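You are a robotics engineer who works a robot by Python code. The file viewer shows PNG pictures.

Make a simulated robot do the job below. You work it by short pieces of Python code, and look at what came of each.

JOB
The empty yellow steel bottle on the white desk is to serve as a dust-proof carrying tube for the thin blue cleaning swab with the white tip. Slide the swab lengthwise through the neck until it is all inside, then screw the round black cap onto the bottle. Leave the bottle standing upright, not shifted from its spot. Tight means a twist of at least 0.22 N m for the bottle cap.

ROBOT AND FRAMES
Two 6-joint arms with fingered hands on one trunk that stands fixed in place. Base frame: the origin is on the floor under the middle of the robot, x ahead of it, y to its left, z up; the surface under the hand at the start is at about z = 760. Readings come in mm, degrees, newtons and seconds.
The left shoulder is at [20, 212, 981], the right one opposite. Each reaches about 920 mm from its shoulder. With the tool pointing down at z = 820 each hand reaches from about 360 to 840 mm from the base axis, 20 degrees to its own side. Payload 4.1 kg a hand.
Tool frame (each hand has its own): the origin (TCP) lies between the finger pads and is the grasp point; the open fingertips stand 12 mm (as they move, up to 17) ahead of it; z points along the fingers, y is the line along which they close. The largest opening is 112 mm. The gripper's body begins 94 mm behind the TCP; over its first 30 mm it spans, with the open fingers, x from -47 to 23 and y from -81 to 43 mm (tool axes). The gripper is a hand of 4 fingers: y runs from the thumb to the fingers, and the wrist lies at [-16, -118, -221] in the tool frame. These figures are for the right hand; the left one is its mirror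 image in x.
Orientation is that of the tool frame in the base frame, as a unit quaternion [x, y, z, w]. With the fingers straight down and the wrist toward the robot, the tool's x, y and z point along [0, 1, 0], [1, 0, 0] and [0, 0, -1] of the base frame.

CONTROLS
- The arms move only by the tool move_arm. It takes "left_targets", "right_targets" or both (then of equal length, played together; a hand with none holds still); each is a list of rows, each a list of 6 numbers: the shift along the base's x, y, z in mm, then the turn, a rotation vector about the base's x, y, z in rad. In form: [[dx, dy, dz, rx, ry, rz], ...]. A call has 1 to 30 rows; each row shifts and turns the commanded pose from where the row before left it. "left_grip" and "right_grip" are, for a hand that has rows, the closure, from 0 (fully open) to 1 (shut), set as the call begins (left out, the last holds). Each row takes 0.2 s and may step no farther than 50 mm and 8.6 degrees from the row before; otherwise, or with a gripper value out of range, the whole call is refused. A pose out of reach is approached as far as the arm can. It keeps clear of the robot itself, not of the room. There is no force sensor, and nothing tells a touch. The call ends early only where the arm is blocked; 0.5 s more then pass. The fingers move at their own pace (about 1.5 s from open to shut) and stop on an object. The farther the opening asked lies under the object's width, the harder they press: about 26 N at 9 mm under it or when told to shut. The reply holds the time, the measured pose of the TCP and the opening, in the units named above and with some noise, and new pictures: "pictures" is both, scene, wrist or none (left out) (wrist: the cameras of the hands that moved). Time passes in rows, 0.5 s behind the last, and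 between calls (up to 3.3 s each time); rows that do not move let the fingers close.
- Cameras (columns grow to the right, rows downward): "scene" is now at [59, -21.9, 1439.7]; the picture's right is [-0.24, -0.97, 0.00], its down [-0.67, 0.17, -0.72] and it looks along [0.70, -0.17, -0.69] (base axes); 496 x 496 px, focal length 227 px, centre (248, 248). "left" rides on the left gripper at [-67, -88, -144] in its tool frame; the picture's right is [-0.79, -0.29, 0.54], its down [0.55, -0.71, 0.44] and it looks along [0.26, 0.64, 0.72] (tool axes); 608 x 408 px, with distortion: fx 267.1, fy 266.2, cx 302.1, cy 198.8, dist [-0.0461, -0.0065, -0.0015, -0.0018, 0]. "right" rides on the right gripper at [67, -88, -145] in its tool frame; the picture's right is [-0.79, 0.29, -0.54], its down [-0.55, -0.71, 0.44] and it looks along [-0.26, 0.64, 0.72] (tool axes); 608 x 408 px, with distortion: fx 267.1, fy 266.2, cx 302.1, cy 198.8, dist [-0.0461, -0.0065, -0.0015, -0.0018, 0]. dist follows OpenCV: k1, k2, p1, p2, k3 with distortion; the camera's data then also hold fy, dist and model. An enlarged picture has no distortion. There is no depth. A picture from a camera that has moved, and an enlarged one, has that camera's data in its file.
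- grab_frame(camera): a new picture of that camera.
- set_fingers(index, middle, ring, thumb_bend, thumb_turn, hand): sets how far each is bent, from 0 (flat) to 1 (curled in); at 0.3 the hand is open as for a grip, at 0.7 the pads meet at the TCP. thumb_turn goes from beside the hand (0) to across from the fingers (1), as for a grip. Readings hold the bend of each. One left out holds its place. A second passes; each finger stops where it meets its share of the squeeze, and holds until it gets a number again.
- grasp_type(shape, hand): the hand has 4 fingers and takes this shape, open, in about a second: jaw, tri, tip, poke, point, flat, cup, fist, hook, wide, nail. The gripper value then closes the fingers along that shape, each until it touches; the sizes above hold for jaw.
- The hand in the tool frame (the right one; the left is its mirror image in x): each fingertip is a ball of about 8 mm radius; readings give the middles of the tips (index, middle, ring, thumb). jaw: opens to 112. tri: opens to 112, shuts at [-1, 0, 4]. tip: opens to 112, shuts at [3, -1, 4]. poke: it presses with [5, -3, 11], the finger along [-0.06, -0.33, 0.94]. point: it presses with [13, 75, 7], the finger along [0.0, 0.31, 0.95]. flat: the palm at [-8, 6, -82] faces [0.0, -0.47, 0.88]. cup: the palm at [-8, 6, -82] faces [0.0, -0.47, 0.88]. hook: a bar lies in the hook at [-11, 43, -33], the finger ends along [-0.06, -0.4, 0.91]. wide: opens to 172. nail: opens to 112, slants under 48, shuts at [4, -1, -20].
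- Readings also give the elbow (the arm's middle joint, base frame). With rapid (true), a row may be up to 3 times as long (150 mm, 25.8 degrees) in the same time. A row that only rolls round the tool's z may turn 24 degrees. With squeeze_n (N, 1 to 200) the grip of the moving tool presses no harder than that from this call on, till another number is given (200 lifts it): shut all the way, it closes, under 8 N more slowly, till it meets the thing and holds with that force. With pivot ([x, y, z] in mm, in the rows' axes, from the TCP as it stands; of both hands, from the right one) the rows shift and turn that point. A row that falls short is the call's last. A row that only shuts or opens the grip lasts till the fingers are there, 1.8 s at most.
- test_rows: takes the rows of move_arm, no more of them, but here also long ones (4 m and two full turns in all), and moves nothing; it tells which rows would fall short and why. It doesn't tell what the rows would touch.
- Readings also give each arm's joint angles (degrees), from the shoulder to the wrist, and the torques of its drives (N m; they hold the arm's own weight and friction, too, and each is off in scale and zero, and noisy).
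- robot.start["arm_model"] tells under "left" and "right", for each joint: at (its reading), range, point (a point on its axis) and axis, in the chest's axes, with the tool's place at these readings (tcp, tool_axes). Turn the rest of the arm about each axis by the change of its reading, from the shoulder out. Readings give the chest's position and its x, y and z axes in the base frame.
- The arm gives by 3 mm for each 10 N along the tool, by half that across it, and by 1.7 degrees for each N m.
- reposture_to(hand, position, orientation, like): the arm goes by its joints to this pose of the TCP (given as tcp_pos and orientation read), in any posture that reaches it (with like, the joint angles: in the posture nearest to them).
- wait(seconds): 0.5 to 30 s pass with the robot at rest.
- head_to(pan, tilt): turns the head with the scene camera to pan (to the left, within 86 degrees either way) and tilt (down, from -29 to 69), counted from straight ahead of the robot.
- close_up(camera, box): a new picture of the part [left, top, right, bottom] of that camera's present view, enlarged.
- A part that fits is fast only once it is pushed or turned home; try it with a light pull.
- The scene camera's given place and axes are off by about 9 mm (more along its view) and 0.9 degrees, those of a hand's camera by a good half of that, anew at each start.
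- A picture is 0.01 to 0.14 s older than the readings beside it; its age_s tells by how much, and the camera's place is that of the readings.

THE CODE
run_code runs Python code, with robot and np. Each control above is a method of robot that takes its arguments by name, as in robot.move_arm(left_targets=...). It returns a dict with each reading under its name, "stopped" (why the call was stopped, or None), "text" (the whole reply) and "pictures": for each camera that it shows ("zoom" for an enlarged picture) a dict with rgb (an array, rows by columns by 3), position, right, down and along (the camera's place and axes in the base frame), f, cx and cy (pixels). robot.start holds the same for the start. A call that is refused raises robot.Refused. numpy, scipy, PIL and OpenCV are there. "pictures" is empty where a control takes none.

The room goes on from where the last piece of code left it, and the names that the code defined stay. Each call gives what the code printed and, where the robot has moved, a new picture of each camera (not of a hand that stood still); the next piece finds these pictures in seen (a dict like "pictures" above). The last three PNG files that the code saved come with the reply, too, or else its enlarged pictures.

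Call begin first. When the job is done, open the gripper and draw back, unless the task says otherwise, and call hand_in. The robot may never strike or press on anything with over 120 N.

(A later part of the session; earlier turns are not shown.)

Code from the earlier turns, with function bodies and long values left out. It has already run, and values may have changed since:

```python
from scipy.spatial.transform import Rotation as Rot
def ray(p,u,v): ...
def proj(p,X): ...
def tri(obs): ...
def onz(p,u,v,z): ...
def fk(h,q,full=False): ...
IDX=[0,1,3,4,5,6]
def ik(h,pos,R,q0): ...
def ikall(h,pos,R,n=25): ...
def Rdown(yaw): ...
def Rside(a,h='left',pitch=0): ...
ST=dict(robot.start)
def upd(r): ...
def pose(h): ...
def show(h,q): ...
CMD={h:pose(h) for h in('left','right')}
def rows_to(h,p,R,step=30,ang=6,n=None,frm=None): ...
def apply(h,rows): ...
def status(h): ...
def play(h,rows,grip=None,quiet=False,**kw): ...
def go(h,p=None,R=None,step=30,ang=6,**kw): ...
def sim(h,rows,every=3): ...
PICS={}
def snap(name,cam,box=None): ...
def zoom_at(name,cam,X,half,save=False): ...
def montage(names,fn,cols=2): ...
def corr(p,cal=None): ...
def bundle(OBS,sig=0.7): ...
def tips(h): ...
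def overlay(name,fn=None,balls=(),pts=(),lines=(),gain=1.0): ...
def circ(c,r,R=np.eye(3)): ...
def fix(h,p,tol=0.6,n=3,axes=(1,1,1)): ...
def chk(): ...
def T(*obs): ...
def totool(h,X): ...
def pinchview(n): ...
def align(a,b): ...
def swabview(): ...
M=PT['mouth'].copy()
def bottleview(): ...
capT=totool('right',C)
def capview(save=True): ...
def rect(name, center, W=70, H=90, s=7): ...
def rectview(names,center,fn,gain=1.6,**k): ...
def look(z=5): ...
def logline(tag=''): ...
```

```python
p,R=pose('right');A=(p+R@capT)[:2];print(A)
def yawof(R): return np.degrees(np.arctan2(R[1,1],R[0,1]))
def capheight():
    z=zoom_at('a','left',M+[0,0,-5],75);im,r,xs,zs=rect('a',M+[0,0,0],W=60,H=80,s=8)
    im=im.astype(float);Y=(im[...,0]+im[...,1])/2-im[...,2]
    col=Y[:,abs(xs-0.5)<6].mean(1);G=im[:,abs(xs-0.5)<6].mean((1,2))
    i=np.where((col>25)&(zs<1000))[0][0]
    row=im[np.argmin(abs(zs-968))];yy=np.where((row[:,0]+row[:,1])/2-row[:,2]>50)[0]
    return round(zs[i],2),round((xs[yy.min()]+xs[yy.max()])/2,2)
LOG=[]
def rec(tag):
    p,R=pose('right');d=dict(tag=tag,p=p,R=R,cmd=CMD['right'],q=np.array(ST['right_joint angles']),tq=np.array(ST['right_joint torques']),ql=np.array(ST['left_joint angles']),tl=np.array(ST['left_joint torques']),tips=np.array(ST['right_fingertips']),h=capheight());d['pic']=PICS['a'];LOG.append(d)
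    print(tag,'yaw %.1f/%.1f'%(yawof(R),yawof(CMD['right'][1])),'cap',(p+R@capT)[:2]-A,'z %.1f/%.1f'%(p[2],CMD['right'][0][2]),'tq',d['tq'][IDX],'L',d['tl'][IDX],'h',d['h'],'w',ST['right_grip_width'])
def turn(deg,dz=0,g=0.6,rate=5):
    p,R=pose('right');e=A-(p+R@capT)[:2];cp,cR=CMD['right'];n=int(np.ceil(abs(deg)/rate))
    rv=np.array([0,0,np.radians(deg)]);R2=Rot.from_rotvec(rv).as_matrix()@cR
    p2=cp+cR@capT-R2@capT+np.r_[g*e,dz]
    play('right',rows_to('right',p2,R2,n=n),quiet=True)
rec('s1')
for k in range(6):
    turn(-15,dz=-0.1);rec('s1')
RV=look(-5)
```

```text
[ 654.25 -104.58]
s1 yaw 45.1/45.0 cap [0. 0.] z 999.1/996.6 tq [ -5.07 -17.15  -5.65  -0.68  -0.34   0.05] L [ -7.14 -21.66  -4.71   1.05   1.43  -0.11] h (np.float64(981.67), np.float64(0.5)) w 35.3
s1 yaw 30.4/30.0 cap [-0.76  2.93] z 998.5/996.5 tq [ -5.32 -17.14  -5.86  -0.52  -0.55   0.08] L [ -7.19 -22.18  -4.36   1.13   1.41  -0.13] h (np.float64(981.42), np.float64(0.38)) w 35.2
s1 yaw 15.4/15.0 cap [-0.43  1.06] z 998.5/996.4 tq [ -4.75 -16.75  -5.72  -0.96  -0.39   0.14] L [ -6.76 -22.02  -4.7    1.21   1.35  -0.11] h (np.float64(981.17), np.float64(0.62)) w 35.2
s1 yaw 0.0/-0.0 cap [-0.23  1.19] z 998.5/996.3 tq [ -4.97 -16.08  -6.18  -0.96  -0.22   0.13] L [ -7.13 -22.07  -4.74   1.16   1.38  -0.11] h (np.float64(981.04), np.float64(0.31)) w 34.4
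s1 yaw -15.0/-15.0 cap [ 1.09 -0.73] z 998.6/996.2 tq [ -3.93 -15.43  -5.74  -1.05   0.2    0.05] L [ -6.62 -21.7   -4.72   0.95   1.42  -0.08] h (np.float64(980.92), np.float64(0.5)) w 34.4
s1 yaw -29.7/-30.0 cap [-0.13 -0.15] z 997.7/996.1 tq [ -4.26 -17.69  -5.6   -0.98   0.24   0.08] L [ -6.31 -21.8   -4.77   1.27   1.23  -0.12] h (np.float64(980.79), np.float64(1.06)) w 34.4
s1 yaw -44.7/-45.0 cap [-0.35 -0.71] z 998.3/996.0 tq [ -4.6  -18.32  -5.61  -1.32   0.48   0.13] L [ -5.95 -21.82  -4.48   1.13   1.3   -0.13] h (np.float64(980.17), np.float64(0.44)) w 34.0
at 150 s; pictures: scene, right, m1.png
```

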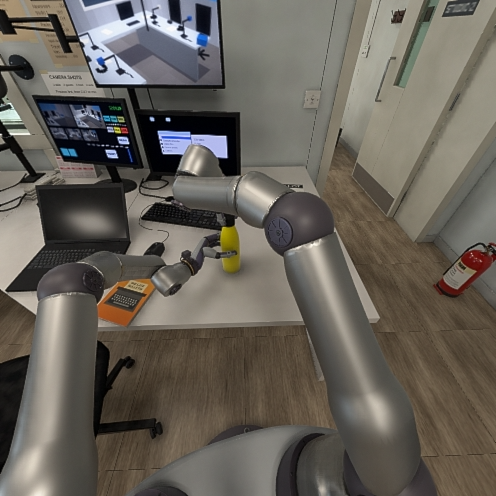

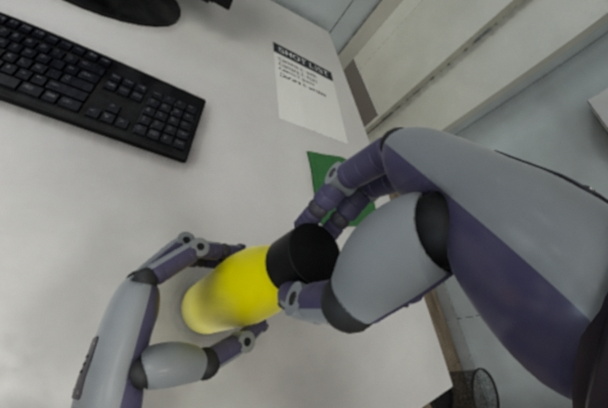

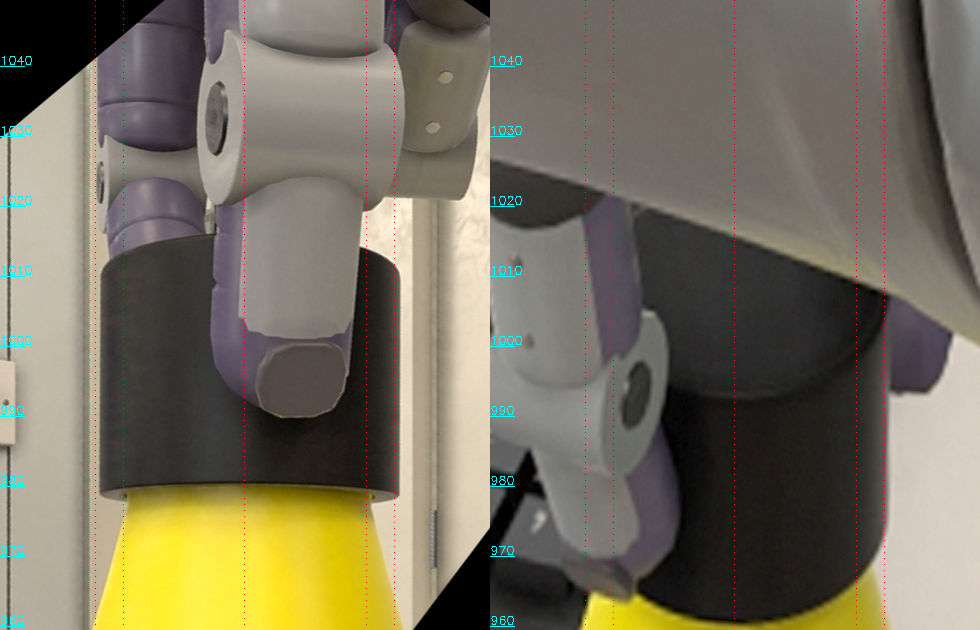

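```python
def release():
    p,R=pose('right');play('right',[[0,0,(p[2]-CMD['right'][0][2])*0.7,0,0,0]],quiet=True)
    play('right',[[0]*6],grip=0.45,quiet=True);rec('open')
def back(z):
    turn(45-yawof(CMD['right'][1]),g=0,rate=7.5)
    for i in range(3):
        p,R=pose('right');e=np.r_[A-(p+R@capT)[:2],z-p[2]]
        if np.linalg.norm(e)<1.0: break
        play('right',[list(np.r_[0.8*e,0,0,0])],quiet=True)
    rec('back')
def regrip(sq=12):
    play('right',[[0]*6],grip=1.0,squeeze_n=5,quiet=True);upd(robot.wait(seconds=0.7))
    play('right',[[0]*6],grip=1.0,squeeze_n=sq,quiet=True);upd(robot.wait(seconds=0.5));rec('grip');print(ST['right_fingertips'])
release();back(998.5);regrip()
RV=look(-5)
```

```text
open yaw -45.0/-45.0 cap [ 0.85 -1.28] z 998.9/997.6 tq [ -6.54 -19.39  -6.9   -1.49  -0.05   0.12] L [ -7.32 -21.72  -4.7    1.1    1.37  -0.11] h (np.float64(980.54), np.float64(-1.31)) w 60.9
back yaw 45.0/45.0 cap [0.6  0.35] z 999.0/997.8 tq [ -6.81 -19.29  -6.76  -0.35  -0.75   0.11] L [ -7.33 -21.61  -4.68   1.09   1.45  -0.1 ] h (np.float64(980.54), np.float64(-1.31)) w 60.9
grip yaw 45.0/45.0 cap [0.71 0.62] z 998.8/997.8 tq [ -6.14 -19.8   -6.86  -0.51  -0.45   0.13] L [ -6.13 -22.02  -4.94   1.39   1.16  -0.09] h (np.float64(980.54), np.float64(-0.5)) w 35.6
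[[7.7, 24.5, 3.8], [-10.3, 24.0, 3.9], [-27.4, -24.1, -62.1], [0.5, -27.0, 2.8]]
at 161 s; pictures: scene, right, m1.png
```

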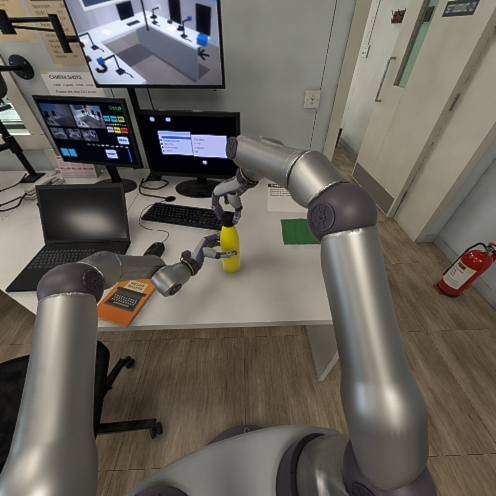

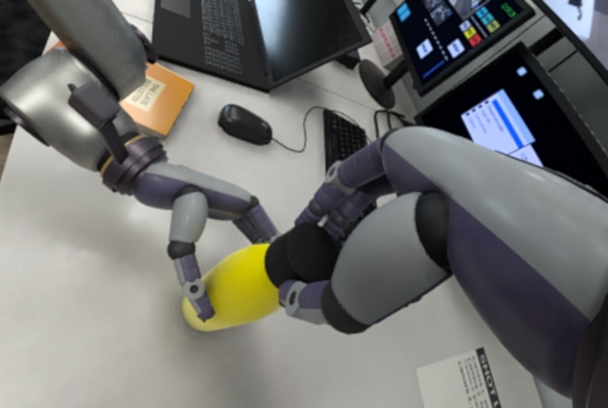

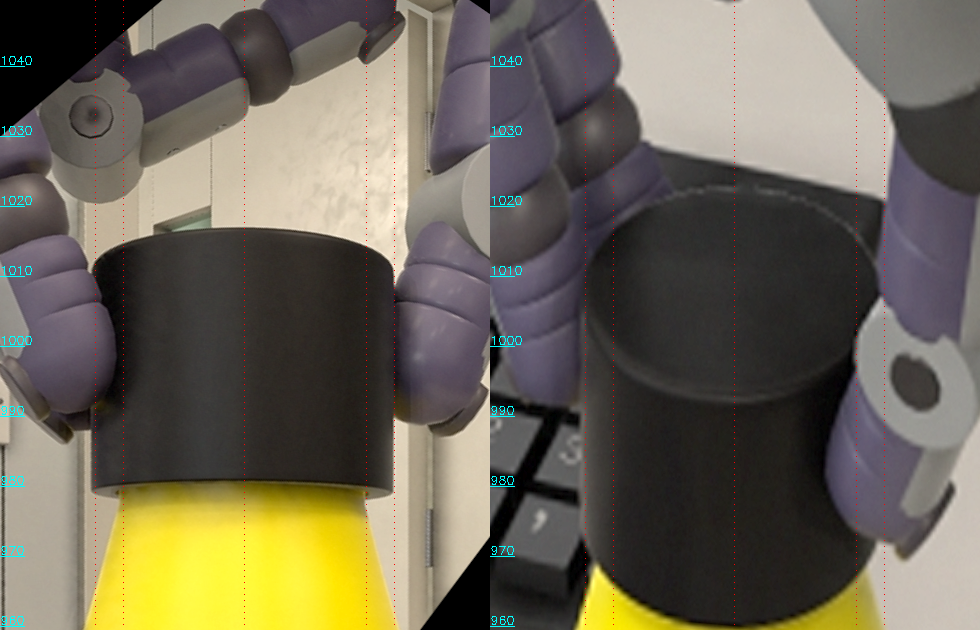

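```python
def jac(h,q,X):
    p0,R0=fk(h,q);J=[]
    for i in IDX:
        q2=np.array(q,float).copy();q2[i]+=0.01;p,R=fk(h,q2);w=Rot.from_matrix(R@R0.T).as_rotvec()/np.radians(0.01)
        v=(p-p0)/np.radians(0.01)+np.cross(w,X-p0);J.append(np.r_[v/1000,w])
    return np.array(J).T
def wrench(d,h='right'):
    q=d['q'] if h=='right' else d['ql'];t=(d['tq'] if h=='right' else d['tl'])[IDX]
    return np.linalg.solve(jac(h,q,np.r_[A,998.]).T,t)
def stroke(tag,n=6,deg=-15,dz=-0.17):
    for k in range(n):
        turn(deg,dz=dz);rec(tag)
def table(tags):
    for t in tags:
        ds=[d for d in LOG if d['tag']==t]
        print(t,'yaw',np.array([yawof(d['cmd'][1]) for d in ds]).round(0),'\n   Mz R',np.array([wrench(d)[5] for d in ds]),'Mz L',np.array([wrench(d,'left')[5] for d in ds]),'\n   Fz R',np.array([wrench(d)[2] for d in ds]),'h',np.array([d['h'][0] for d in ds]))
A=A+[0.8,0.5]
play('right',[[0,0,-1,0,0,0]],quiet=True);rec('s2');stroke('s2');table(['s1','s2','open','back'])
```

```text
s2 yaw 45.0/45.0 cap [0.11 0.32] z 998.5/996.8 tq [ -5.8  -18.35  -6.57  -0.56  -0.25   0.08] L [ -6.32 -22.01  -4.82   1.33   1.28  -0.08] h (np.float64(980.54), np.float64(-0.75)) w 35.7
s2 yaw 30.2/30.0 cap [-1.36  0.72] z 999.3/996.6 tq [ -5.82 -18.46  -6.07  -0.85  -0.5    0.06] L [ -6.3  -21.63  -5.07   1.41   1.3   -0.09] h (np.float64(980.42), np.float64(-0.44)) w 35.6
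s2 yaw 15.1/15.0 cap [ 0.57 -0.64] z 998.3/996.4 tq [ -5.02 -17.72  -6.88  -1.06  -0.58   0.08] L [ -7.01 -21.47  -4.88   0.94   1.31  -0.08] h (np.float64(980.29), np.float64(-1.25)) w 35.6
s2 yaw -0.2/-0.0 cap [-0.46 -0.31] z 998.7/996.3 tq [ -4.97 -16.76  -6.32  -1.01  -0.29   0.04] L [ -7.13 -21.89  -4.4    1.04   1.4   -0.13] h (np.float64(979.92), np.float64(-1.38)) w 35.7
s2 yaw -15.0/-15.0 cap [-0.64 -2.5 ] z 997.9/996.1 tq [ -4.67 -16.12  -6.68  -1.19   0.07   0.1 ] L [ -6.86 -22.15  -4.53   0.89   1.34  -0.14] h (np.float64(979.92), np.float64(-1.25)) w 35.6
s2 yaw -30.2/-30.0 cap [-0.33  0.53] z 998.8/995.9 tq [ -5.12 -15.54  -6.03  -1.04  -0.18   0.15] L [ -7.78 -21.47  -4.35   0.7    1.64  -0.12] h (np.float64(979.54), np.float64(-2.06)) w 35.3
s2 yaw -44.8/-45.0 cap [-1.05  0.57] z 998.6/995.8 tq [ -5.55 -16.55  -6.01  -1.04  -0.08   0.15] L [ -7.78 -21.25  -4.47   0.88   1.73  -0.13] h (np.float64(979.29), np.float64(-1.75)) w 35.3
s1 yaw [ 45.  30.  15.  -0. -15. -30. -45.] 
   Mz R [-2.17 -0.92 -0.58  0.27  0.74  1.84  2.56] Mz L [1.59 2.32 2.03 1.89 1.29 2.04 2.08] 
   Fz R [21.01 22.85 22.89 24.52 22.65 22.61 21.47] h [981.67 981.42 981.17 981.04 980.92 980.79 980.17]
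s2 yaw [ 45.  30.  15.  -0. -15. -30. -45.] 
   Mz R [-1.72 -1.49 -0.13  0.45  0.55  1.21  1.93] Mz L [2.06 1.88 1.05 2.03 1.6  1.25 1.49] 
   Fz R [24.54 24.07 26.19 25.15 25.42 22.62 22.19] h [980.54 980.42 980.29 979.92 979.92 979.54 979.29]
open yaw [-45.] 
   Mz R [2.36] Mz L [1.72] 
   Fz R [25.39] h [980.54]
back yaw [45.] 
   Mz R [-2.36] Mz L [1.68] 
   Fz R [24.13] h [980.54]
at 168 s; pictures: scene, right, 368_zoom.png, 371_zoom.png, 374_zoom.png
```

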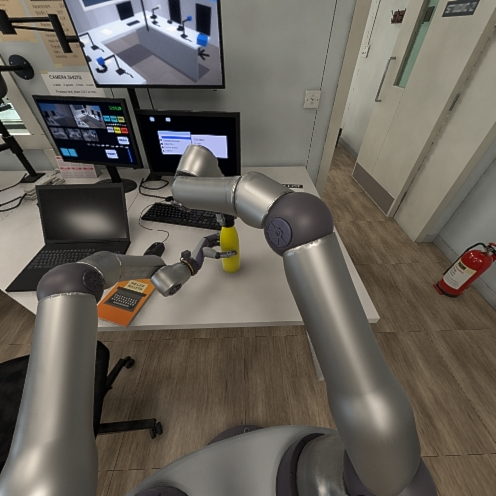

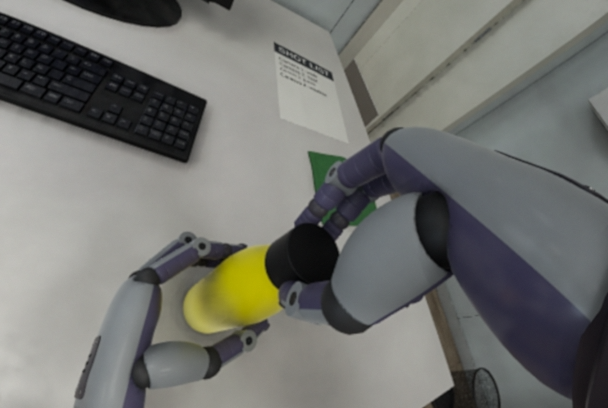

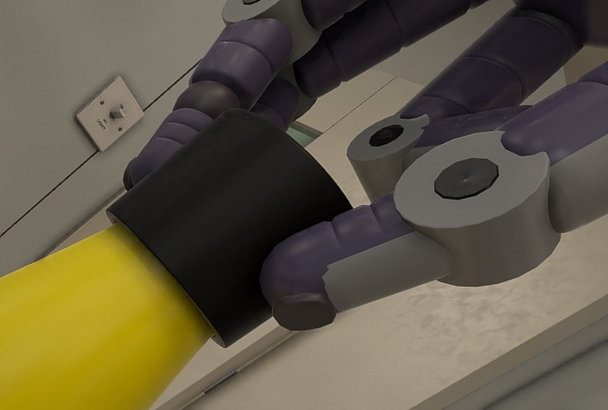

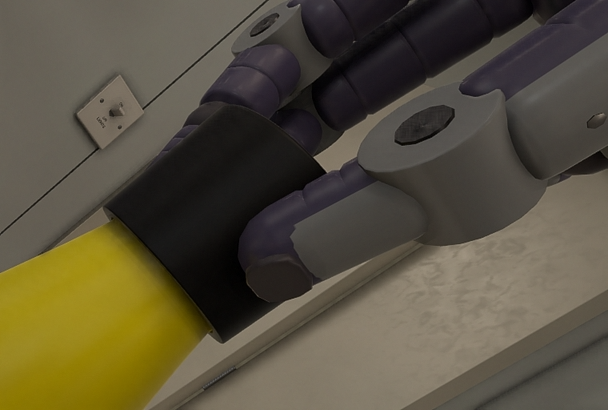

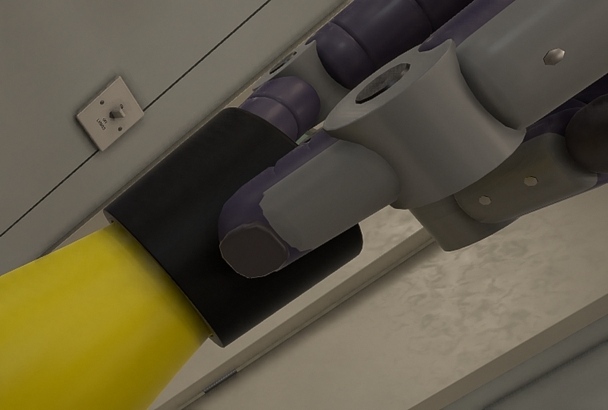

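```python
release();back(997.5);regrip()
play('right',[[0,0,-1,0,0,0]],quiet=True);rec('s3');stroke('s3');table(['s3']);print(ST['right_fingertips'])
RV=look(-5)
```

```text
open yaw -44.7/-45.0 cap [-0.45  0.67] z 998.2/997.7 tq [ -6.34 -19.67  -6.78  -1.5   -0.05   0.13] L [ -7.29 -21.72  -4.74   1.07   1.38  -0.1 ] h (np.float64(979.42), np.float64(-1.69)) w 60.6
back yaw 44.8/45.0 cap [1.61 1.32] z 998.1/994.9 tq [ -6.81 -19.74  -7.09  -0.31  -0.79   0.11] L [ -7.39 -22.14  -4.66   1.06   1.43  -0.08] h (np.float64(979.29), np.float64(-1.81)) w 60.7
grip yaw 44.8/45.0 cap [1.71 1.32] z 998.1/994.9 tq [ -6.66 -19.52  -7.05  -0.3   -0.58   0.15] L [ -7.12 -21.57  -5.01   1.18   1.43  -0.04] h (np.float64(979.42), np.float64(-1.5)) w 35.1
[[7.7, 25.5, 4.2], [-10.5, 21.9, 4.3], [-27.7, -23.8, -62.2], [-0.2, -28.4, 3.3]]
s3 yaw 44.8/45.0 cap [1.81 1.22] z 997.8/993.9 tq [ -6.43 -18.11  -6.33  -0.25  -0.41   0.15] L [ -7.19 -22.15  -4.87   1.13   1.37  -0.06] h (np.float64(979.29), np.float64(-1.56)) w 35.1
s3 yaw 30.3/30.0 cap [0.31 0.32] z 995.4/993.8 tq [ -5.88 -16.35  -4.82  -0.46  -0.08   0.19] L [ -6.93 -22.17  -4.95   1.49   1.34  -0.09] h (np.float64(979.17), np.float64(-1.25)) w 35.1
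s3 yaw 15.1/15.0 cap [0.28 0.11] z 995.0/993.6 tq [ -5.46 -15.6   -5.34  -0.49  -0.42   0.16] L [ -7.6  -21.82  -4.86   1.06   1.52  -0.03] h (np.float64(979.04), np.float64(-1.81)) w 35.9
s3 yaw -0.2/-0.0 cap [-1.61  0.  ] z 995.3/993.4 tq [ -5.8  -15.21  -5.16  -0.54  -0.44   0.15] L [ -7.86 -22.17  -4.65   1.05   1.59  -0.05] h (np.float64(978.67), np.float64(-1.88)) w 35.9
s3 yaw -15.0/-15.0 cap [-1.26  0.36] z 995.2/993.3 tq [ -5.26 -14.67  -6.27  -0.86  -0.59   0.2 ] L [ -8.39 -21.52  -4.37   0.76   1.7   -0.09] h (np.float64(978.67), np.float64(-2.62)) w 35.8
s3 yaw -30.0/-30.0 cap [-0.02  1.32] z 995.2/993.1 tq [ -5.75 -15.5   -5.77  -0.99  -0.46   0.3 ] L [ -8.51 -21.01  -4.21   0.56   1.75  -0.12] h (np.float64(978.17), np.float64(-2.0)) w 35.8
s3 yaw -44.2/-45.0 cap [ 0.17 -0.4 ] z 994.6/992.9 tq [ -4.26 -15.75  -5.63  -1.02  -0.05   0.42] L [ -8.03 -21.05  -4.13   0.61   1.76  -0.09] h (np.float64(976.67), np.float64(-2.06)) w 35.0
s3 yaw [ 45.  30.  15.  -0. -15. -30. -45.] 
   Mz R [-1.95 -1.5  -0.13  0.37  0.72  1.33  1.78] Mz L [1.57 2.32 1.31 1.66 1.31 1.07 1.21] 
   Fz R [23.7  21.66 22.93 22.8  23.34 21.52 19.66] h [979.29 979.17 979.04 978.67 978.67 978.17 976.67]
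[[7.9, 23.9, 3.8], [-11.4, 22.4, 4.3], [-28.1, -24.1, -63.2], [-3.0, -28.6, 3.1]]
at 186 s; pictures: scene, m1.png
```

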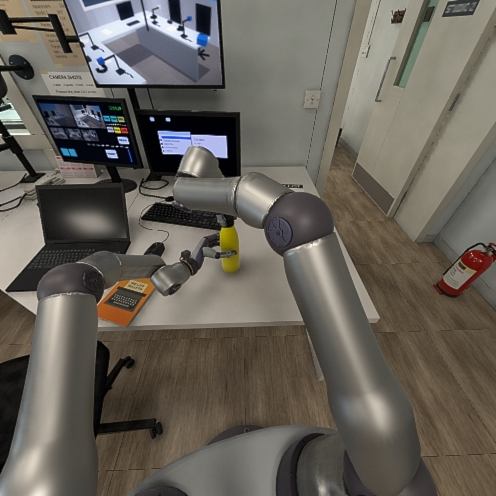

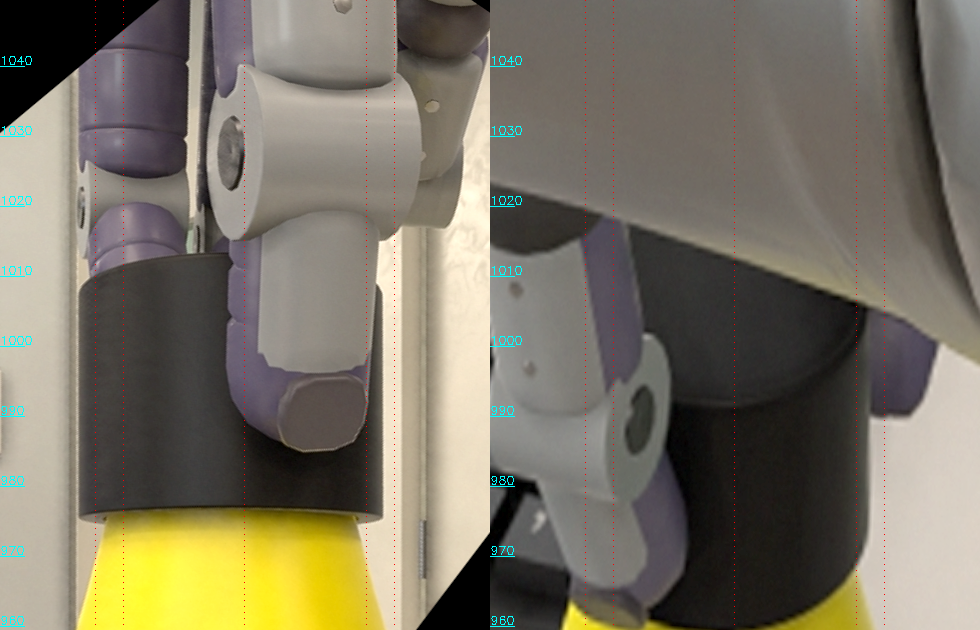

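```python
def avg(n=12):
    ds=[]
    for i in range(n):
        upd(robot.wait(seconds=0.5));ds.append(np.r_[ST['right_joint torques'],ST['left_joint torques'],ST['right_joint angles'],ST['left_joint angles']])
    a=np.array(ds);m=a.mean(0);d=dict(tq=m[:7],tl=m[7:14],q=m[14:21],ql=m[21:],raw=a)
    print('R',d['tq'][IDX],'sd',a[:,:7].std(0)[IDX],'L',d['tl'][IDX],'\n  WR',wrench(d),'WL',wrench(d,'left'));return d
status('left');status('right');print(ST['left_fingertips'])
T1=avg();print(T1['raw'][:,6]);rec('hold');print(ST['right_fingertips'])
zoom_at('c','scene',[M[0],M[1],880],40);zoom_at('b','right',[M[0],M[1],900],100);snap('a','left')
montage([overlay(n,lines=[circ([M[0],M[1],770],34)],gain=1.3) for n in 'cba'],'m1.png')
```

```text
left t 186.5 p [ 655.7 -107.   876.3] err [ 0.36 -1.47  0.02] rot [ 0.09 -0.07 -0.22] w 55.8 q [ -4.  67.   0.  75. 115.  45. -71.]
right t 186.5 p [ 655.5 -103.8  994.6] err [0.24 3.88 1.67] rot [0.17 0.19 0.8 ] w 35.0 q [-28.  49.   0.  70. -58.  70.  93.]
[[-9.4, 34.1, 5.2], [11.1, 34.7, 4.2], [32.7, 37.4, -0.1], [-0.1, -37.9, 2.5]]
R [ -3.91 -15.92  -5.46  -0.97  -0.21   0.43] sd [0.06 0.12 0.14 0.03 0.04 0.02] L [ -8.12 -21.35  -3.78   0.54   1.79  -0.14] 
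  WR [-20.59  -9.17  18.6    3.31  -3.31   2.12] WL [-16.74   5.01  45.27   9.21   6.61   1.68]
[0.39 0.46 0.44 0.43 0.44 0.44 0.42 0.41 0.42 0.43 0.47 0.42]
hold yaw -44.4/-45.0 cap [ 0.08 -0.38] z 994.5/992.9 tq [ -3.97 -15.75  -5.7   -0.99  -0.19   0.42] L [ -8.19 -21.4   -3.71   0.56   1.8   -0.16] h (np.float64(976.67), np.float64(-2.81)) w 34.8
[[7.9, 23.9, 3.8], [-11.4, 22.4, 4.3], [-28.1, -24.1, -63.2], [-1.5, -29.3, 3.2]]
at 193 s; pictures: scene, m1.png
```

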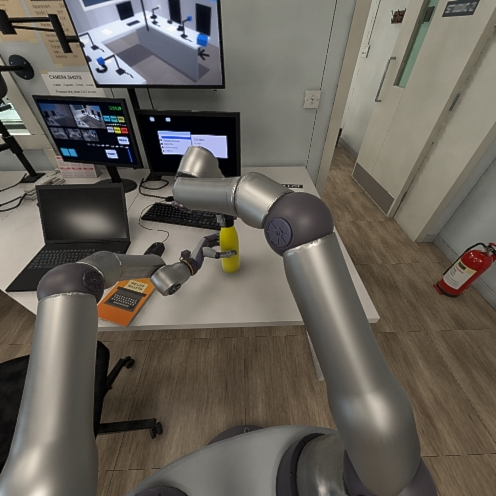

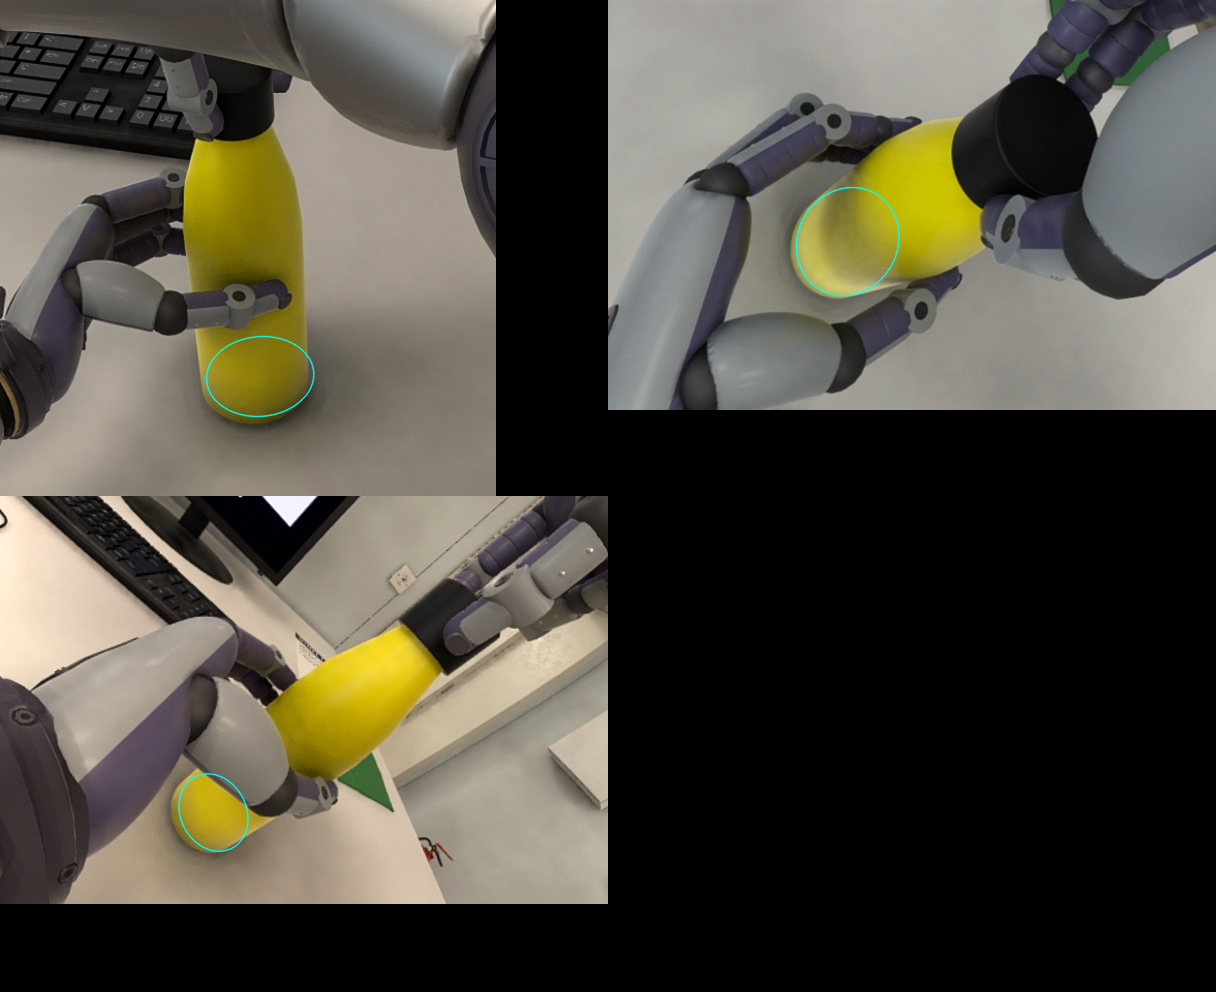

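```python
release();T0=avg();print('dW R',wrench(T1)-wrench(T0),'dW L',wrench(T1,'left')-wrench(T0,'left'))
J=jac('right',T0['q'],np.r_[A,998.]);print(J.T);print(np.linalg.inv(J)[:,5])
status('left');status('right');RV=look(-5)
```

```text
open yaw -45.0/-45.0 cap [ 0.55 -1.18] z 992.0/994.0 tq [ -6.77 -19.6   -6.64  -1.51  -0.05   0.11] L [ -7.21 -21.69  -4.7    1.06   1.39  -0.09] h (np.float64(977.17), np.float64(-1.69)) w 61.3
R [ -6.46 -19.58  -6.73  -1.49  -0.05   0.13] sd [0.17 0.09 0.12 0.02 0.02 0.02] L [ -7.26 -21.7   -4.6    1.05   1.41  -0.08] 
  WR [-24.94  -8.8   25.11   3.41  -3.45   2.54] WL [-13.45   4.84  45.03   9.2    6.36   1.67]
dW R [ 4.35 -0.37 -6.51 -0.1   0.14 -0.42] dW L [-3.29  0.17  0.24  0.01  0.25  0.  ]
[[ 0.11 -0.6  -0.22  0.    0.34 -0.94]
 [-0.02  0.2  -0.58 -0.47  0.83  0.3 ]
 [-0.21  0.   -0.33 -0.47  0.83  0.3 ]
 [-0.13  0.1  -0.15  0.78  0.55 -0.31]
 [-0.15 -0.19 -0.01 -0.61  0.52 -0.6 ]
 [ 0.04  0.02  0.01  0.42 -0.42 -0.8 ]]
[ 0.09 -0.4   0.72 -0.17 -0.84 -0.54]
left t 201.1 p [ 655.8 -106.8  876.3] err [ 0.46 -1.27  0.02] rot [ 0.04 -0.15  0.17] w 55.3 q [ -4.  66.   0.  76. 116.  45. -72.]
right t 201.1 p [ 655.9 -104.6  992. ] err [ 0.64  3.08 -2.03] rot [0.06 0.15 0.03] w 61.3 q [-28.  49.   0.  70. -58.  70.  94.]
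at 201 s; pictures: scene, right, m1.png
```

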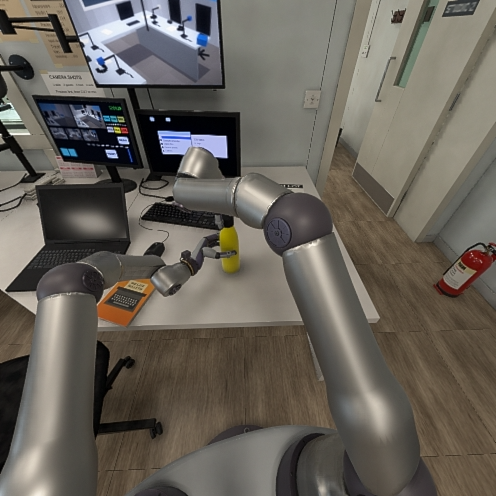

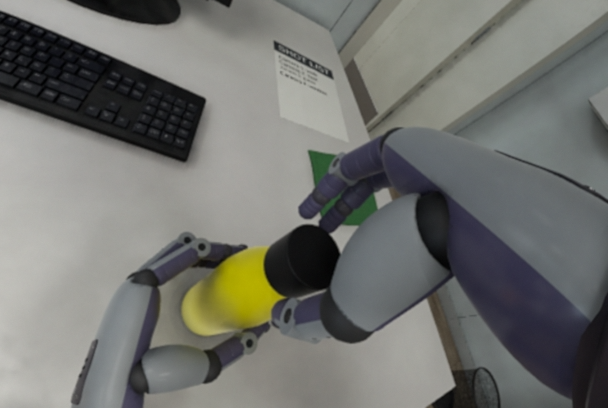

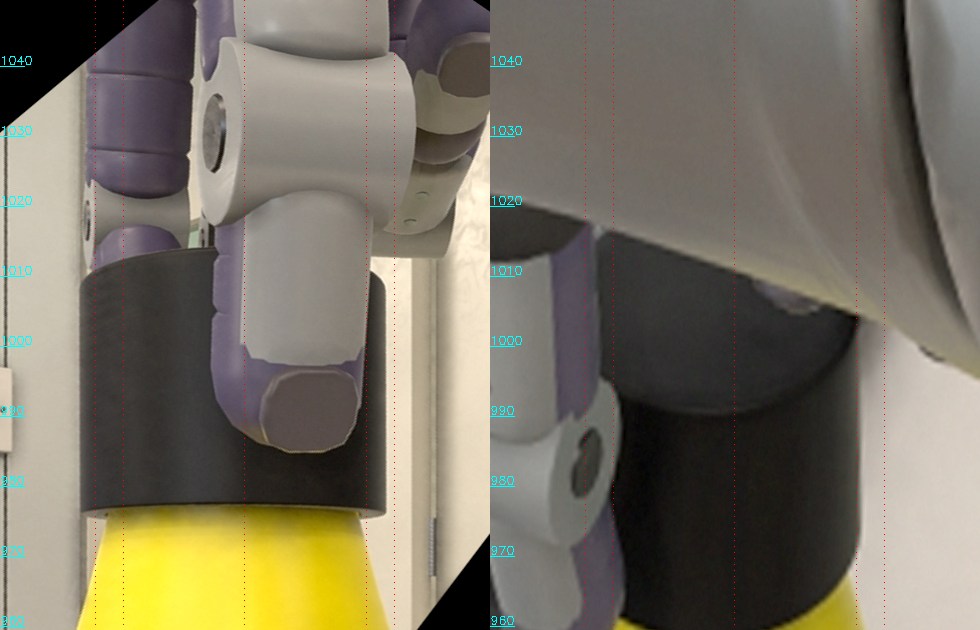

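```python
A=np.array([654.6,-100.8])
turn(20-yawof(CMD['right'][1]),g=1,rate=7.5);turn(-8,g=0.8,rate=4)
for i in range(3):
    p,R=pose('right');e=np.r_[A-(p+R@capT)[:2],994.5-p[2]]
    if np.linalg.norm(e)<1.0: break
    play('right',[list(np.r_[0.7*e,0,0,0])],quiet=True)
rec('back');B0=avg(8);regrip(14);B1=avg(6);print('dW',wrench(B1)-wrench(B0));RV=look(-5)
```

```text
back yaw 12.2/12.0 cap [-0.36  0.23] z 994.2/994.7 tq [ -6.36 -17.77  -7.34  -1.03  -0.73   0.17] L [ -7.3  -21.85  -4.63   1.05   1.38  -0.09] h (np.float64(977.17), np.float64(-1.75)) w 61.3
R [ -6.15 -17.97  -7.15  -0.97  -0.83   0.12] sd [0.11 0.11 0.11 0.01 0.02 0.02] L [ -7.25 -21.73  -4.71   1.03   1.46  -0.08] 
  WR [-17.24  -3.72  27.58   0.52  -1.01   0.11] WL [-12.98   4.9   44.96   9.01   6.26   1.47]
grip yaw 12.2/12.0 cap [-0.11  0.54] z 994.1/994.7 tq [ -5.93 -18.07  -7.41  -1.02  -0.7    0.1 ] L [ -6.97 -22.42  -4.79   1.31   1.45  -0.09] h (np.float64(977.17), np.float64(-1.44)) w 35.3
[[8.5, 22.9, 3.6], [-11.3, 24.4, 4.1], [-27.6, -24.1, -61.8], [-0.3, -29.3, 4.0]]
R [ -5.97 -18.28  -7.29  -1.02  -0.7    0.1 ] sd [0.05 0.09 0.06 0.02 0.02 0.01] L [ -7.01 -22.27  -4.9    1.2    1.45  -0.04] 
  WR [-16.95  -4.15  28.33   0.5   -0.76   0.15] WL [-13.18   5.36  45.76   9.16   6.36   1.65]
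dW [ 0.29 -0.43  0.75 -0.02  0.25  0.03]
at 217 s; pictures: scene, right, m1.png
```

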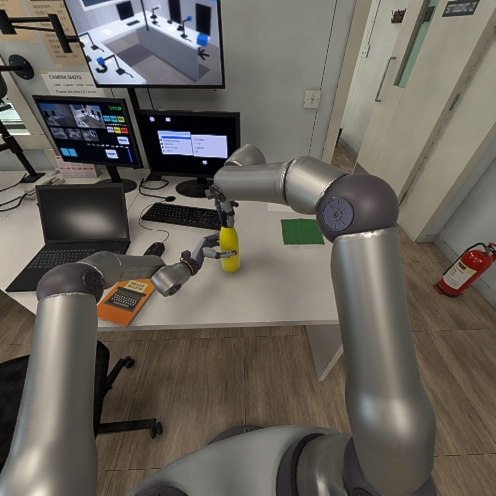

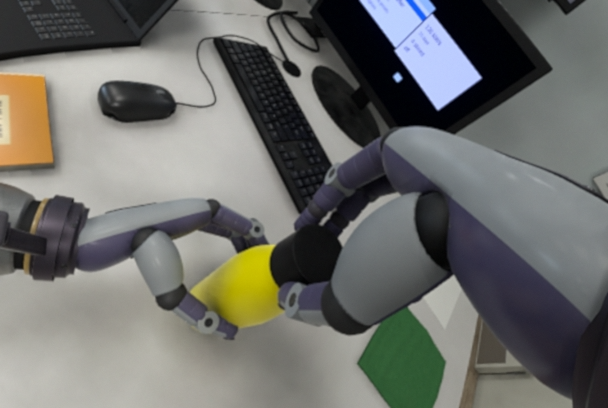

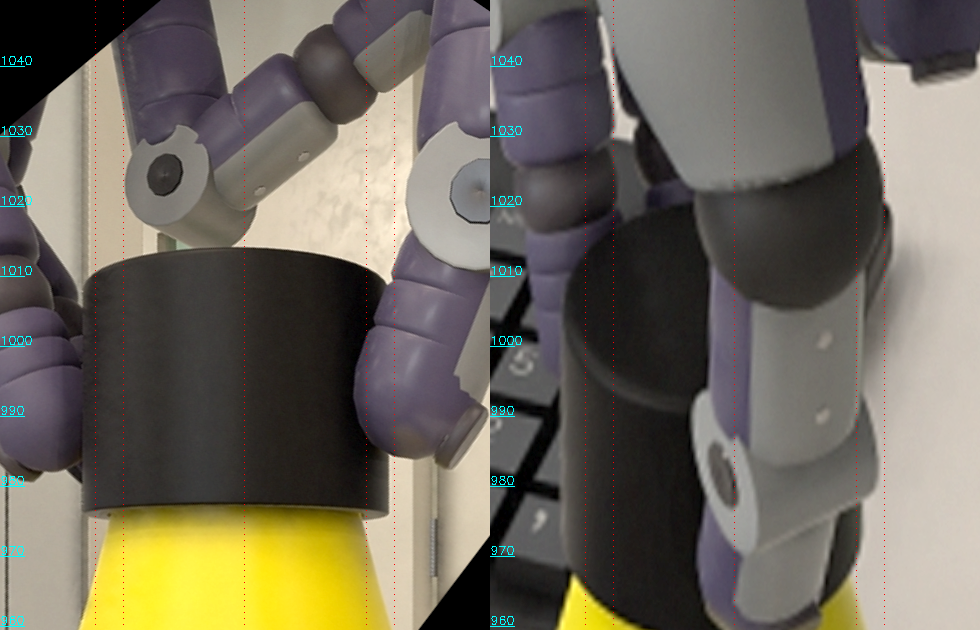

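```python
TS=[]
for k in range(6):
    turn(-4,g=0.3,rate=2);rec('s4');d=avg(4);y=yawof(CMD['right'][1]);d['yaw']=y;TS.append(d)
    mz=wrench(d)[5]-wrench(B0)[5]-0.035*(12-y);print('   yaw',y,'Mz est',round(mz,2),'tips',np.array(ST['right_fingertips'])[[0,1,3],0],'Lyaw',np.degrees(Rot.from_matrix(pose('left')[1]@CMD['left'][1].T).as_rotvec()))
    if mz<-0.5: break
RV=look(-5)
```

```text
s4 yaw 8.3/8.0 cap [0.25 1.38] z 994.9/994.7 tq [ -5.76 -18.22  -7.28  -1.05  -0.6    0.12] L [ -6.72 -22.32  -4.95   1.08   1.26  -0.02] h (np.float64(977.29), np.float64(-1.19)) w 34.9
R [ -5.46 -18.5   -7.26  -1.04  -0.57   0.18] sd [0.14 0.52 0.08 0.08 0.05 0.06] L [ -6.73 -21.81  -4.84   1.18   1.33  -0.04] 
  WR [-17.63  -5.15  28.04   0.76  -0.92   0.17] WL [-12.61   5.36  44.74   9.04   6.21   1.58]
   yaw 8.000000000000387 Mz est -0.09 tips [  8.5 -11.3  -0.9] Lyaw [ 0.03 -0.14 -0.06]
s4 yaw 4.6/4.0 cap [-0.76  2.36] z 993.2/994.7 tq [ -5.13 -18.56  -7.13  -0.96  -0.48   0.26] L [ -6.85 -21.49  -4.84   1.12   1.31   0.01] h (np.float64(978.04), np.float64(-0.06)) w 34.4
R [ -5.42 -18.1   -7.29  -0.92  -0.43   0.33] sd [0.14 0.06 0.11 0.05 0.02 0.02] L [ -6.88 -21.58  -4.64   1.11   1.16  -0.04] 
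  WR [-16.18  -4.65  28.2    0.86  -0.4    0.13] WL [-12.88   5.06  44.69   9.17   6.34   1.64]
   yaw 4.000000000000361 Mz est -0.26 tips [  8.5 -11.3  -0.5] Lyaw [ 0.09 -0.05 -0.45]
s4 yaw 0.5/0.0 cap [-0.21  1.01] z 993.8/994.7 tq [ -5.59 -19.72  -7.72  -1.26  -0.35   0.37] L [ -5.77 -21.55  -4.53   1.24   0.88  -0.07] h (np.float64(977.04), np.float64(-0.81)) w 34.5
R [ -5.52 -19.53  -8.06  -1.27  -0.37   0.39] sd [0.12 0.05 0.04 0.02 0.   0.02] L [ -5.97 -21.56  -4.5    1.21   0.84  -0.07] 
  WR [-17.02  -5.28  29.84   0.88  -0.77   0.02] WL [-13.75   6.13  44.32   9.41   6.43   2.09]
   yaw 3.328146495884037e-13 Mz est -0.51 tips [  8.5 -11.3  -0.1] Lyaw [ 0.09 -0.16 -0.58]
at 227 s; pictures: scene, right, m1.png
```

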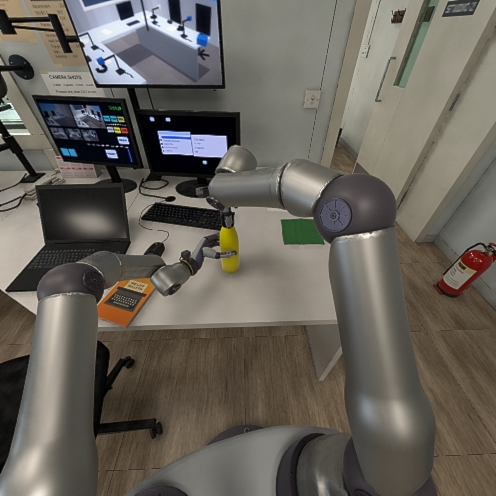

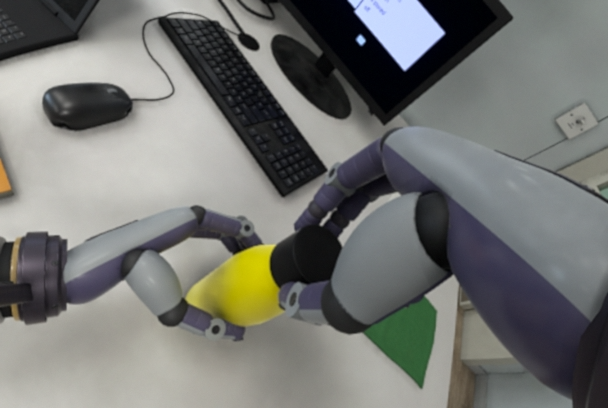

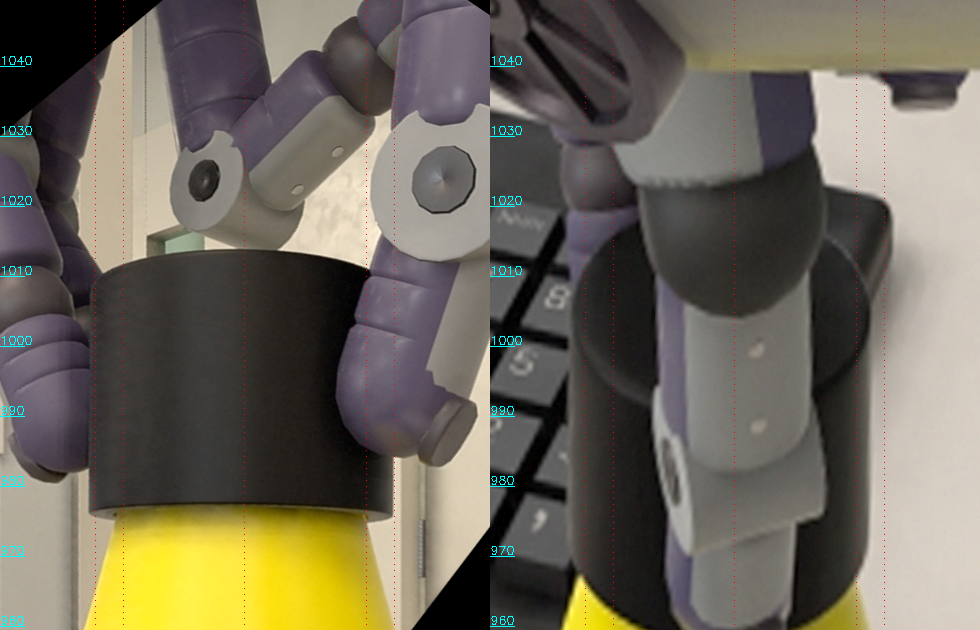

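```python
T2=avg(8);play('right',[[0]*6],grip=0.45,quiet=True);rec('open');T3=avg(8)
print('twist R',wrench(T2)-wrench(T3),'twist L',wrench(T2,'left')-wrench(T3,'left'))
regrip(10)
for k in range(4):
    play('right',[[0,0,1.2,0,0,0]],quiet=True);rec('pull');fz=wrench(LOG[-1])[2]-wrench(T3)[2];print('pull N',round(fz,1),'left',round(wrench(LOG[-1],'left')[2]-wrench(T3,'left')[2],1))
    if fz>4: break
RV=look(-5)
```

```text
R [ -5.56 -19.37  -8.01  -1.19  -0.37   0.38] sd [0.09 0.1  0.09 0.02 0.01 0.02] L [ -6.05 -21.41  -4.58   1.3    0.97  -0.04] 
  WR [-16.63  -5.15  29.92   0.92  -0.56   0.08] WL [-13.4    5.76  43.89   9.14   6.27   2.08]
open yaw -0.2/0.0 cap [-1.02 -0.19] z 994.9/994.7 tq [ -5.92 -17.88  -7.05  -1.07  -0.64   0.11] L [ -7.79 -22.09  -4.87   1.12   1.59  -0.07] h (np.float64(978.04), np.float64(-2.0)) w 61.9
R [ -6.16 -17.8   -7.16  -1.08  -0.62   0.12] sd [0.12 0.08 0.11 0.02 0.02 0.01] L [ -7.7  -22.09  -4.8    1.13   1.55  -0.1 ] 
  WR [-16.5   -3.93  27.78   0.92  -0.64   0.43] WL [-13.51   4.29  45.84   9.05   6.35   1.72]
twist R [-0.13 -1.23  2.14 -0.    0.08 -0.34] twist L [ 0.11  1.47 -1.95  0.09 -0.08  0.36]
grip yaw 0.0/0.0 cap [-0.21 -0.19] z 994.2/994.7 tq [ -6.26 -18.08  -7.22  -1.08  -0.78   0.18] L [ -8.02 -21.65  -4.61   1.03   1.64  -0.1 ] h (np.float64(977.79), np.float64(-1.94)) w 36.4
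[[7.8, 24.7, 4.2], [-11.1, 22.8, 3.8], [-27.5, -23.9, -61.9], [0.6, -27.6, 3.2]]
pull yaw -0.2/0.0 cap [-0.2  -0.31] z 994.4/995.9 tq [ -6.55 -19.05  -7.85  -1.23  -0.87   0.18] L [ -7.93 -21.82  -4.56   0.99   1.55  -0.12] h (np.float64(977.79), np.float64(-2.0)) w 36.4
pull N 1.6 left -0.2
pull yaw -0.2/0.0 cap [-0.   -0.01] z 995.9/997.1 tq [ -7.1  -19.87  -8.78  -1.35  -0.91   0.14] L [ -7.63 -21.23  -4.43   1.02   1.35  -0.19] h (np.float64(978.04), np.float64(-2.56)) w 35.4
pull N 4.7 left -1.5
at 242 s; pictures: scene, m1.png
```

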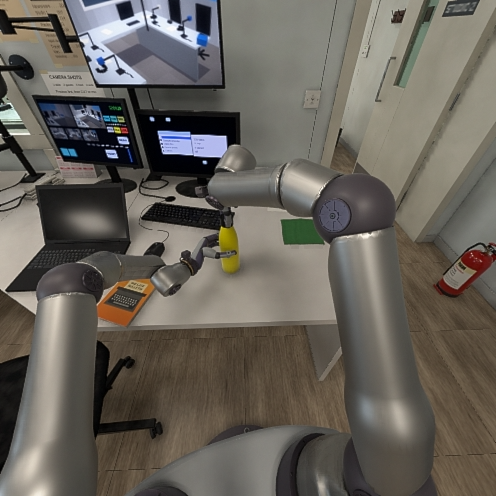

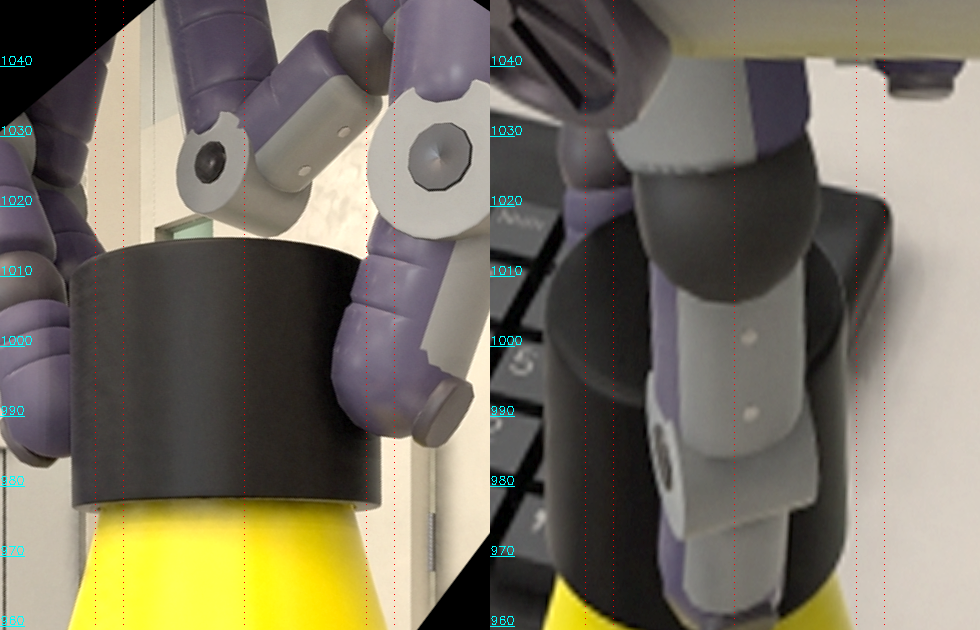

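```python
play('right',[[0,0,-1.5,0,0,0]]*2,quiet=True);play('right',[[0]*6],grip=1.0,squeeze_n=17,quiet=True);upd(robot.wait(seconds=0.5))
for k in range(5):
    turn(-4,g=0.3,rate=2);rec('s5');d=avg(4);y=yawof(CMD['right'][1])
    mz=wrench(d)[5]-wrench(T3)[5]-0.03*(0-y);ml=wrench(d,'left')[5]-wrench(T3,'left')[5];print('   yaw',round(y),'Mz est',round(mz,2),round(ml,2),'Lyaw',np.degrees(Rot.from_matrix(pose('left')[1]@CMD['left'][1].T).as_rotvec()))
    if (ml-mz)/2>0.46: break
T4=avg(8);play('right',[[0]*6],grip=0.45,quiet=True);rec('open');T5=avg(8)
print('twist R',wrench(T4)-wrench(T5),'twist L',wrench(T4,'left')-wrench(T5,'left'))
RV=look(-5)
```

```text
s5 yaw -3.7/-4.0 cap [-0.6  -0.12] z 995.5/994.1 tq [ -4.98 -16.31  -6.31  -0.94  -0.34   0.14] L [ -7.19 -22.42  -4.76   1.05   1.46  -0.07] h (np.float64(978.04), np.float64(-1.19)) w 34.2
R [ -5.14 -16.23  -6.31  -0.84  -0.31   0.2 ] sd [0.16 0.03 0.06 0.03 0.03 0.05] L [ -7.23 -22.2   -4.8    1.11   1.48  -0.08] 
  WR [-15.52  -4.38  25.08   1.1   -0.49   0.42] WL [-13.55   5.17  45.78   9.19   6.36   1.65]
   yaw -4 Mz est -0.12 -0.06 Lyaw [-0.03  0.03  0.01]
s5 yaw -7.4/-8.0 cap [-0.31  1.26] z 994.2/994.1 tq [ -4.78 -16.31  -6.62  -0.77  -0.08   0.26] L [ -7.04 -21.55  -4.92   1.08   1.52  -0.07] h (np.float64(977.29), np.float64(-1.12)) w 34.1
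R [ -4.88 -16.38  -6.25  -0.8   -0.12   0.35] sd [0.06 0.16 0.03 0.01 0.02 0.04] L [ -7.28 -21.88  -4.59   1.11   1.4   -0.11] 
  WR [-16.35  -4.86  24.71   1.31  -0.74   0.35] WL [-14.26   4.87  45.32   9.14   6.36   1.91]
   yaw -8 Mz est -0.31 0.19 Lyaw [-0.08  0.01 -0.51]
s5 yaw -11.2/-12.0 cap [0.02 1.04] z 994.2/994.1 tq [ -4.46 -16.11  -6.53  -1.01  -0.01   0.48] L [ -7.06 -21.48  -4.35   1.     1.59  -0.1 ] h (np.float64(978.29), np.float64(-0.56)) w 34.2
R [ -4.53 -16.43  -6.55  -0.91  -0.11   0.42] sd [0.15 0.07 0.05 0.05 0.02 0.02] L [ -7.44 -21.91  -4.25   1.04   1.48  -0.09] 
  WR [-15.09  -5.26  24.57   1.51  -0.72   0.42] WL [-16.05   5.13  45.71   9.22   6.56   2.17]
   yaw -12 Mz est -0.37 0.45 Lyaw [-0.03  0.06 -0.44]
s5 yaw -15.5/-16.0 cap [-0.3  1.1] z 994.2/994.1 tq [ -4.97 -16.47  -6.55  -1.01   0.06   0.5 ] L [ -7.09 -22.32  -4.19   1.21   1.47  -0.09] h (np.float64(978.04), np.float64(-0.81)) w 34.1
R [ -4.76 -16.63  -6.36  -0.89  -0.03   0.44] sd [0.08 0.07 0.14 0.01 0.01 0.02] L [ -7.25 -22.15  -4.48   1.24   1.43  -0.07] 
  WR [-16.71  -5.5   24.33   1.73  -1.08   0.55] WL [-15.67   5.09  45.91   9.22   6.53   2.33]
   yaw -16 Mz est -0.35 0.62 Lyaw [ 0.2  -0.04 -0.57]
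R [ -4.78 -16.51  -6.38  -0.89  -0.01   0.4 ] sd [0.1  0.11 0.05 0.01 0.02 0.01] L [ -7.27 -21.95  -4.61   1.21   1.48  -0.06] 
  WR [-16.07  -5.29  24.54   1.69  -0.85   0.55] WL [-14.57   4.86  45.37   9.06   6.34   2.04]
open yaw -16.3/-16.0 cap [0.49 1.49] z 992.9/994.1 tq [ -6.02 -18.25  -7.18  -1.23  -0.37   0.11] L [ -7.56 -21.99  -4.79   1.01   1.63  -0.02] h (np.float64(977.17), np.float64(-3.69)) w 61.6
R [ -6.14 -18.12  -7.08  -1.24  -0.35   0.12] sd [0.08 0.11 0.08 0.01 0.01 0.02] L [ -7.55 -22.05  -4.68   1.09   1.59  -0.05] 
  WR [-17.45  -5.03  27.41   1.74  -0.96   0.97] WL [-13.83   4.75  45.76   9.04   6.4    1.65]
twist R [ 1.38 -0.25 -2.88 -0.05  0.11 -0.41] twist L [-0.74  0.11 -0.4   0.02 -0.05  0.39]
at 266 s; pictures: scene, right, m1.png
```

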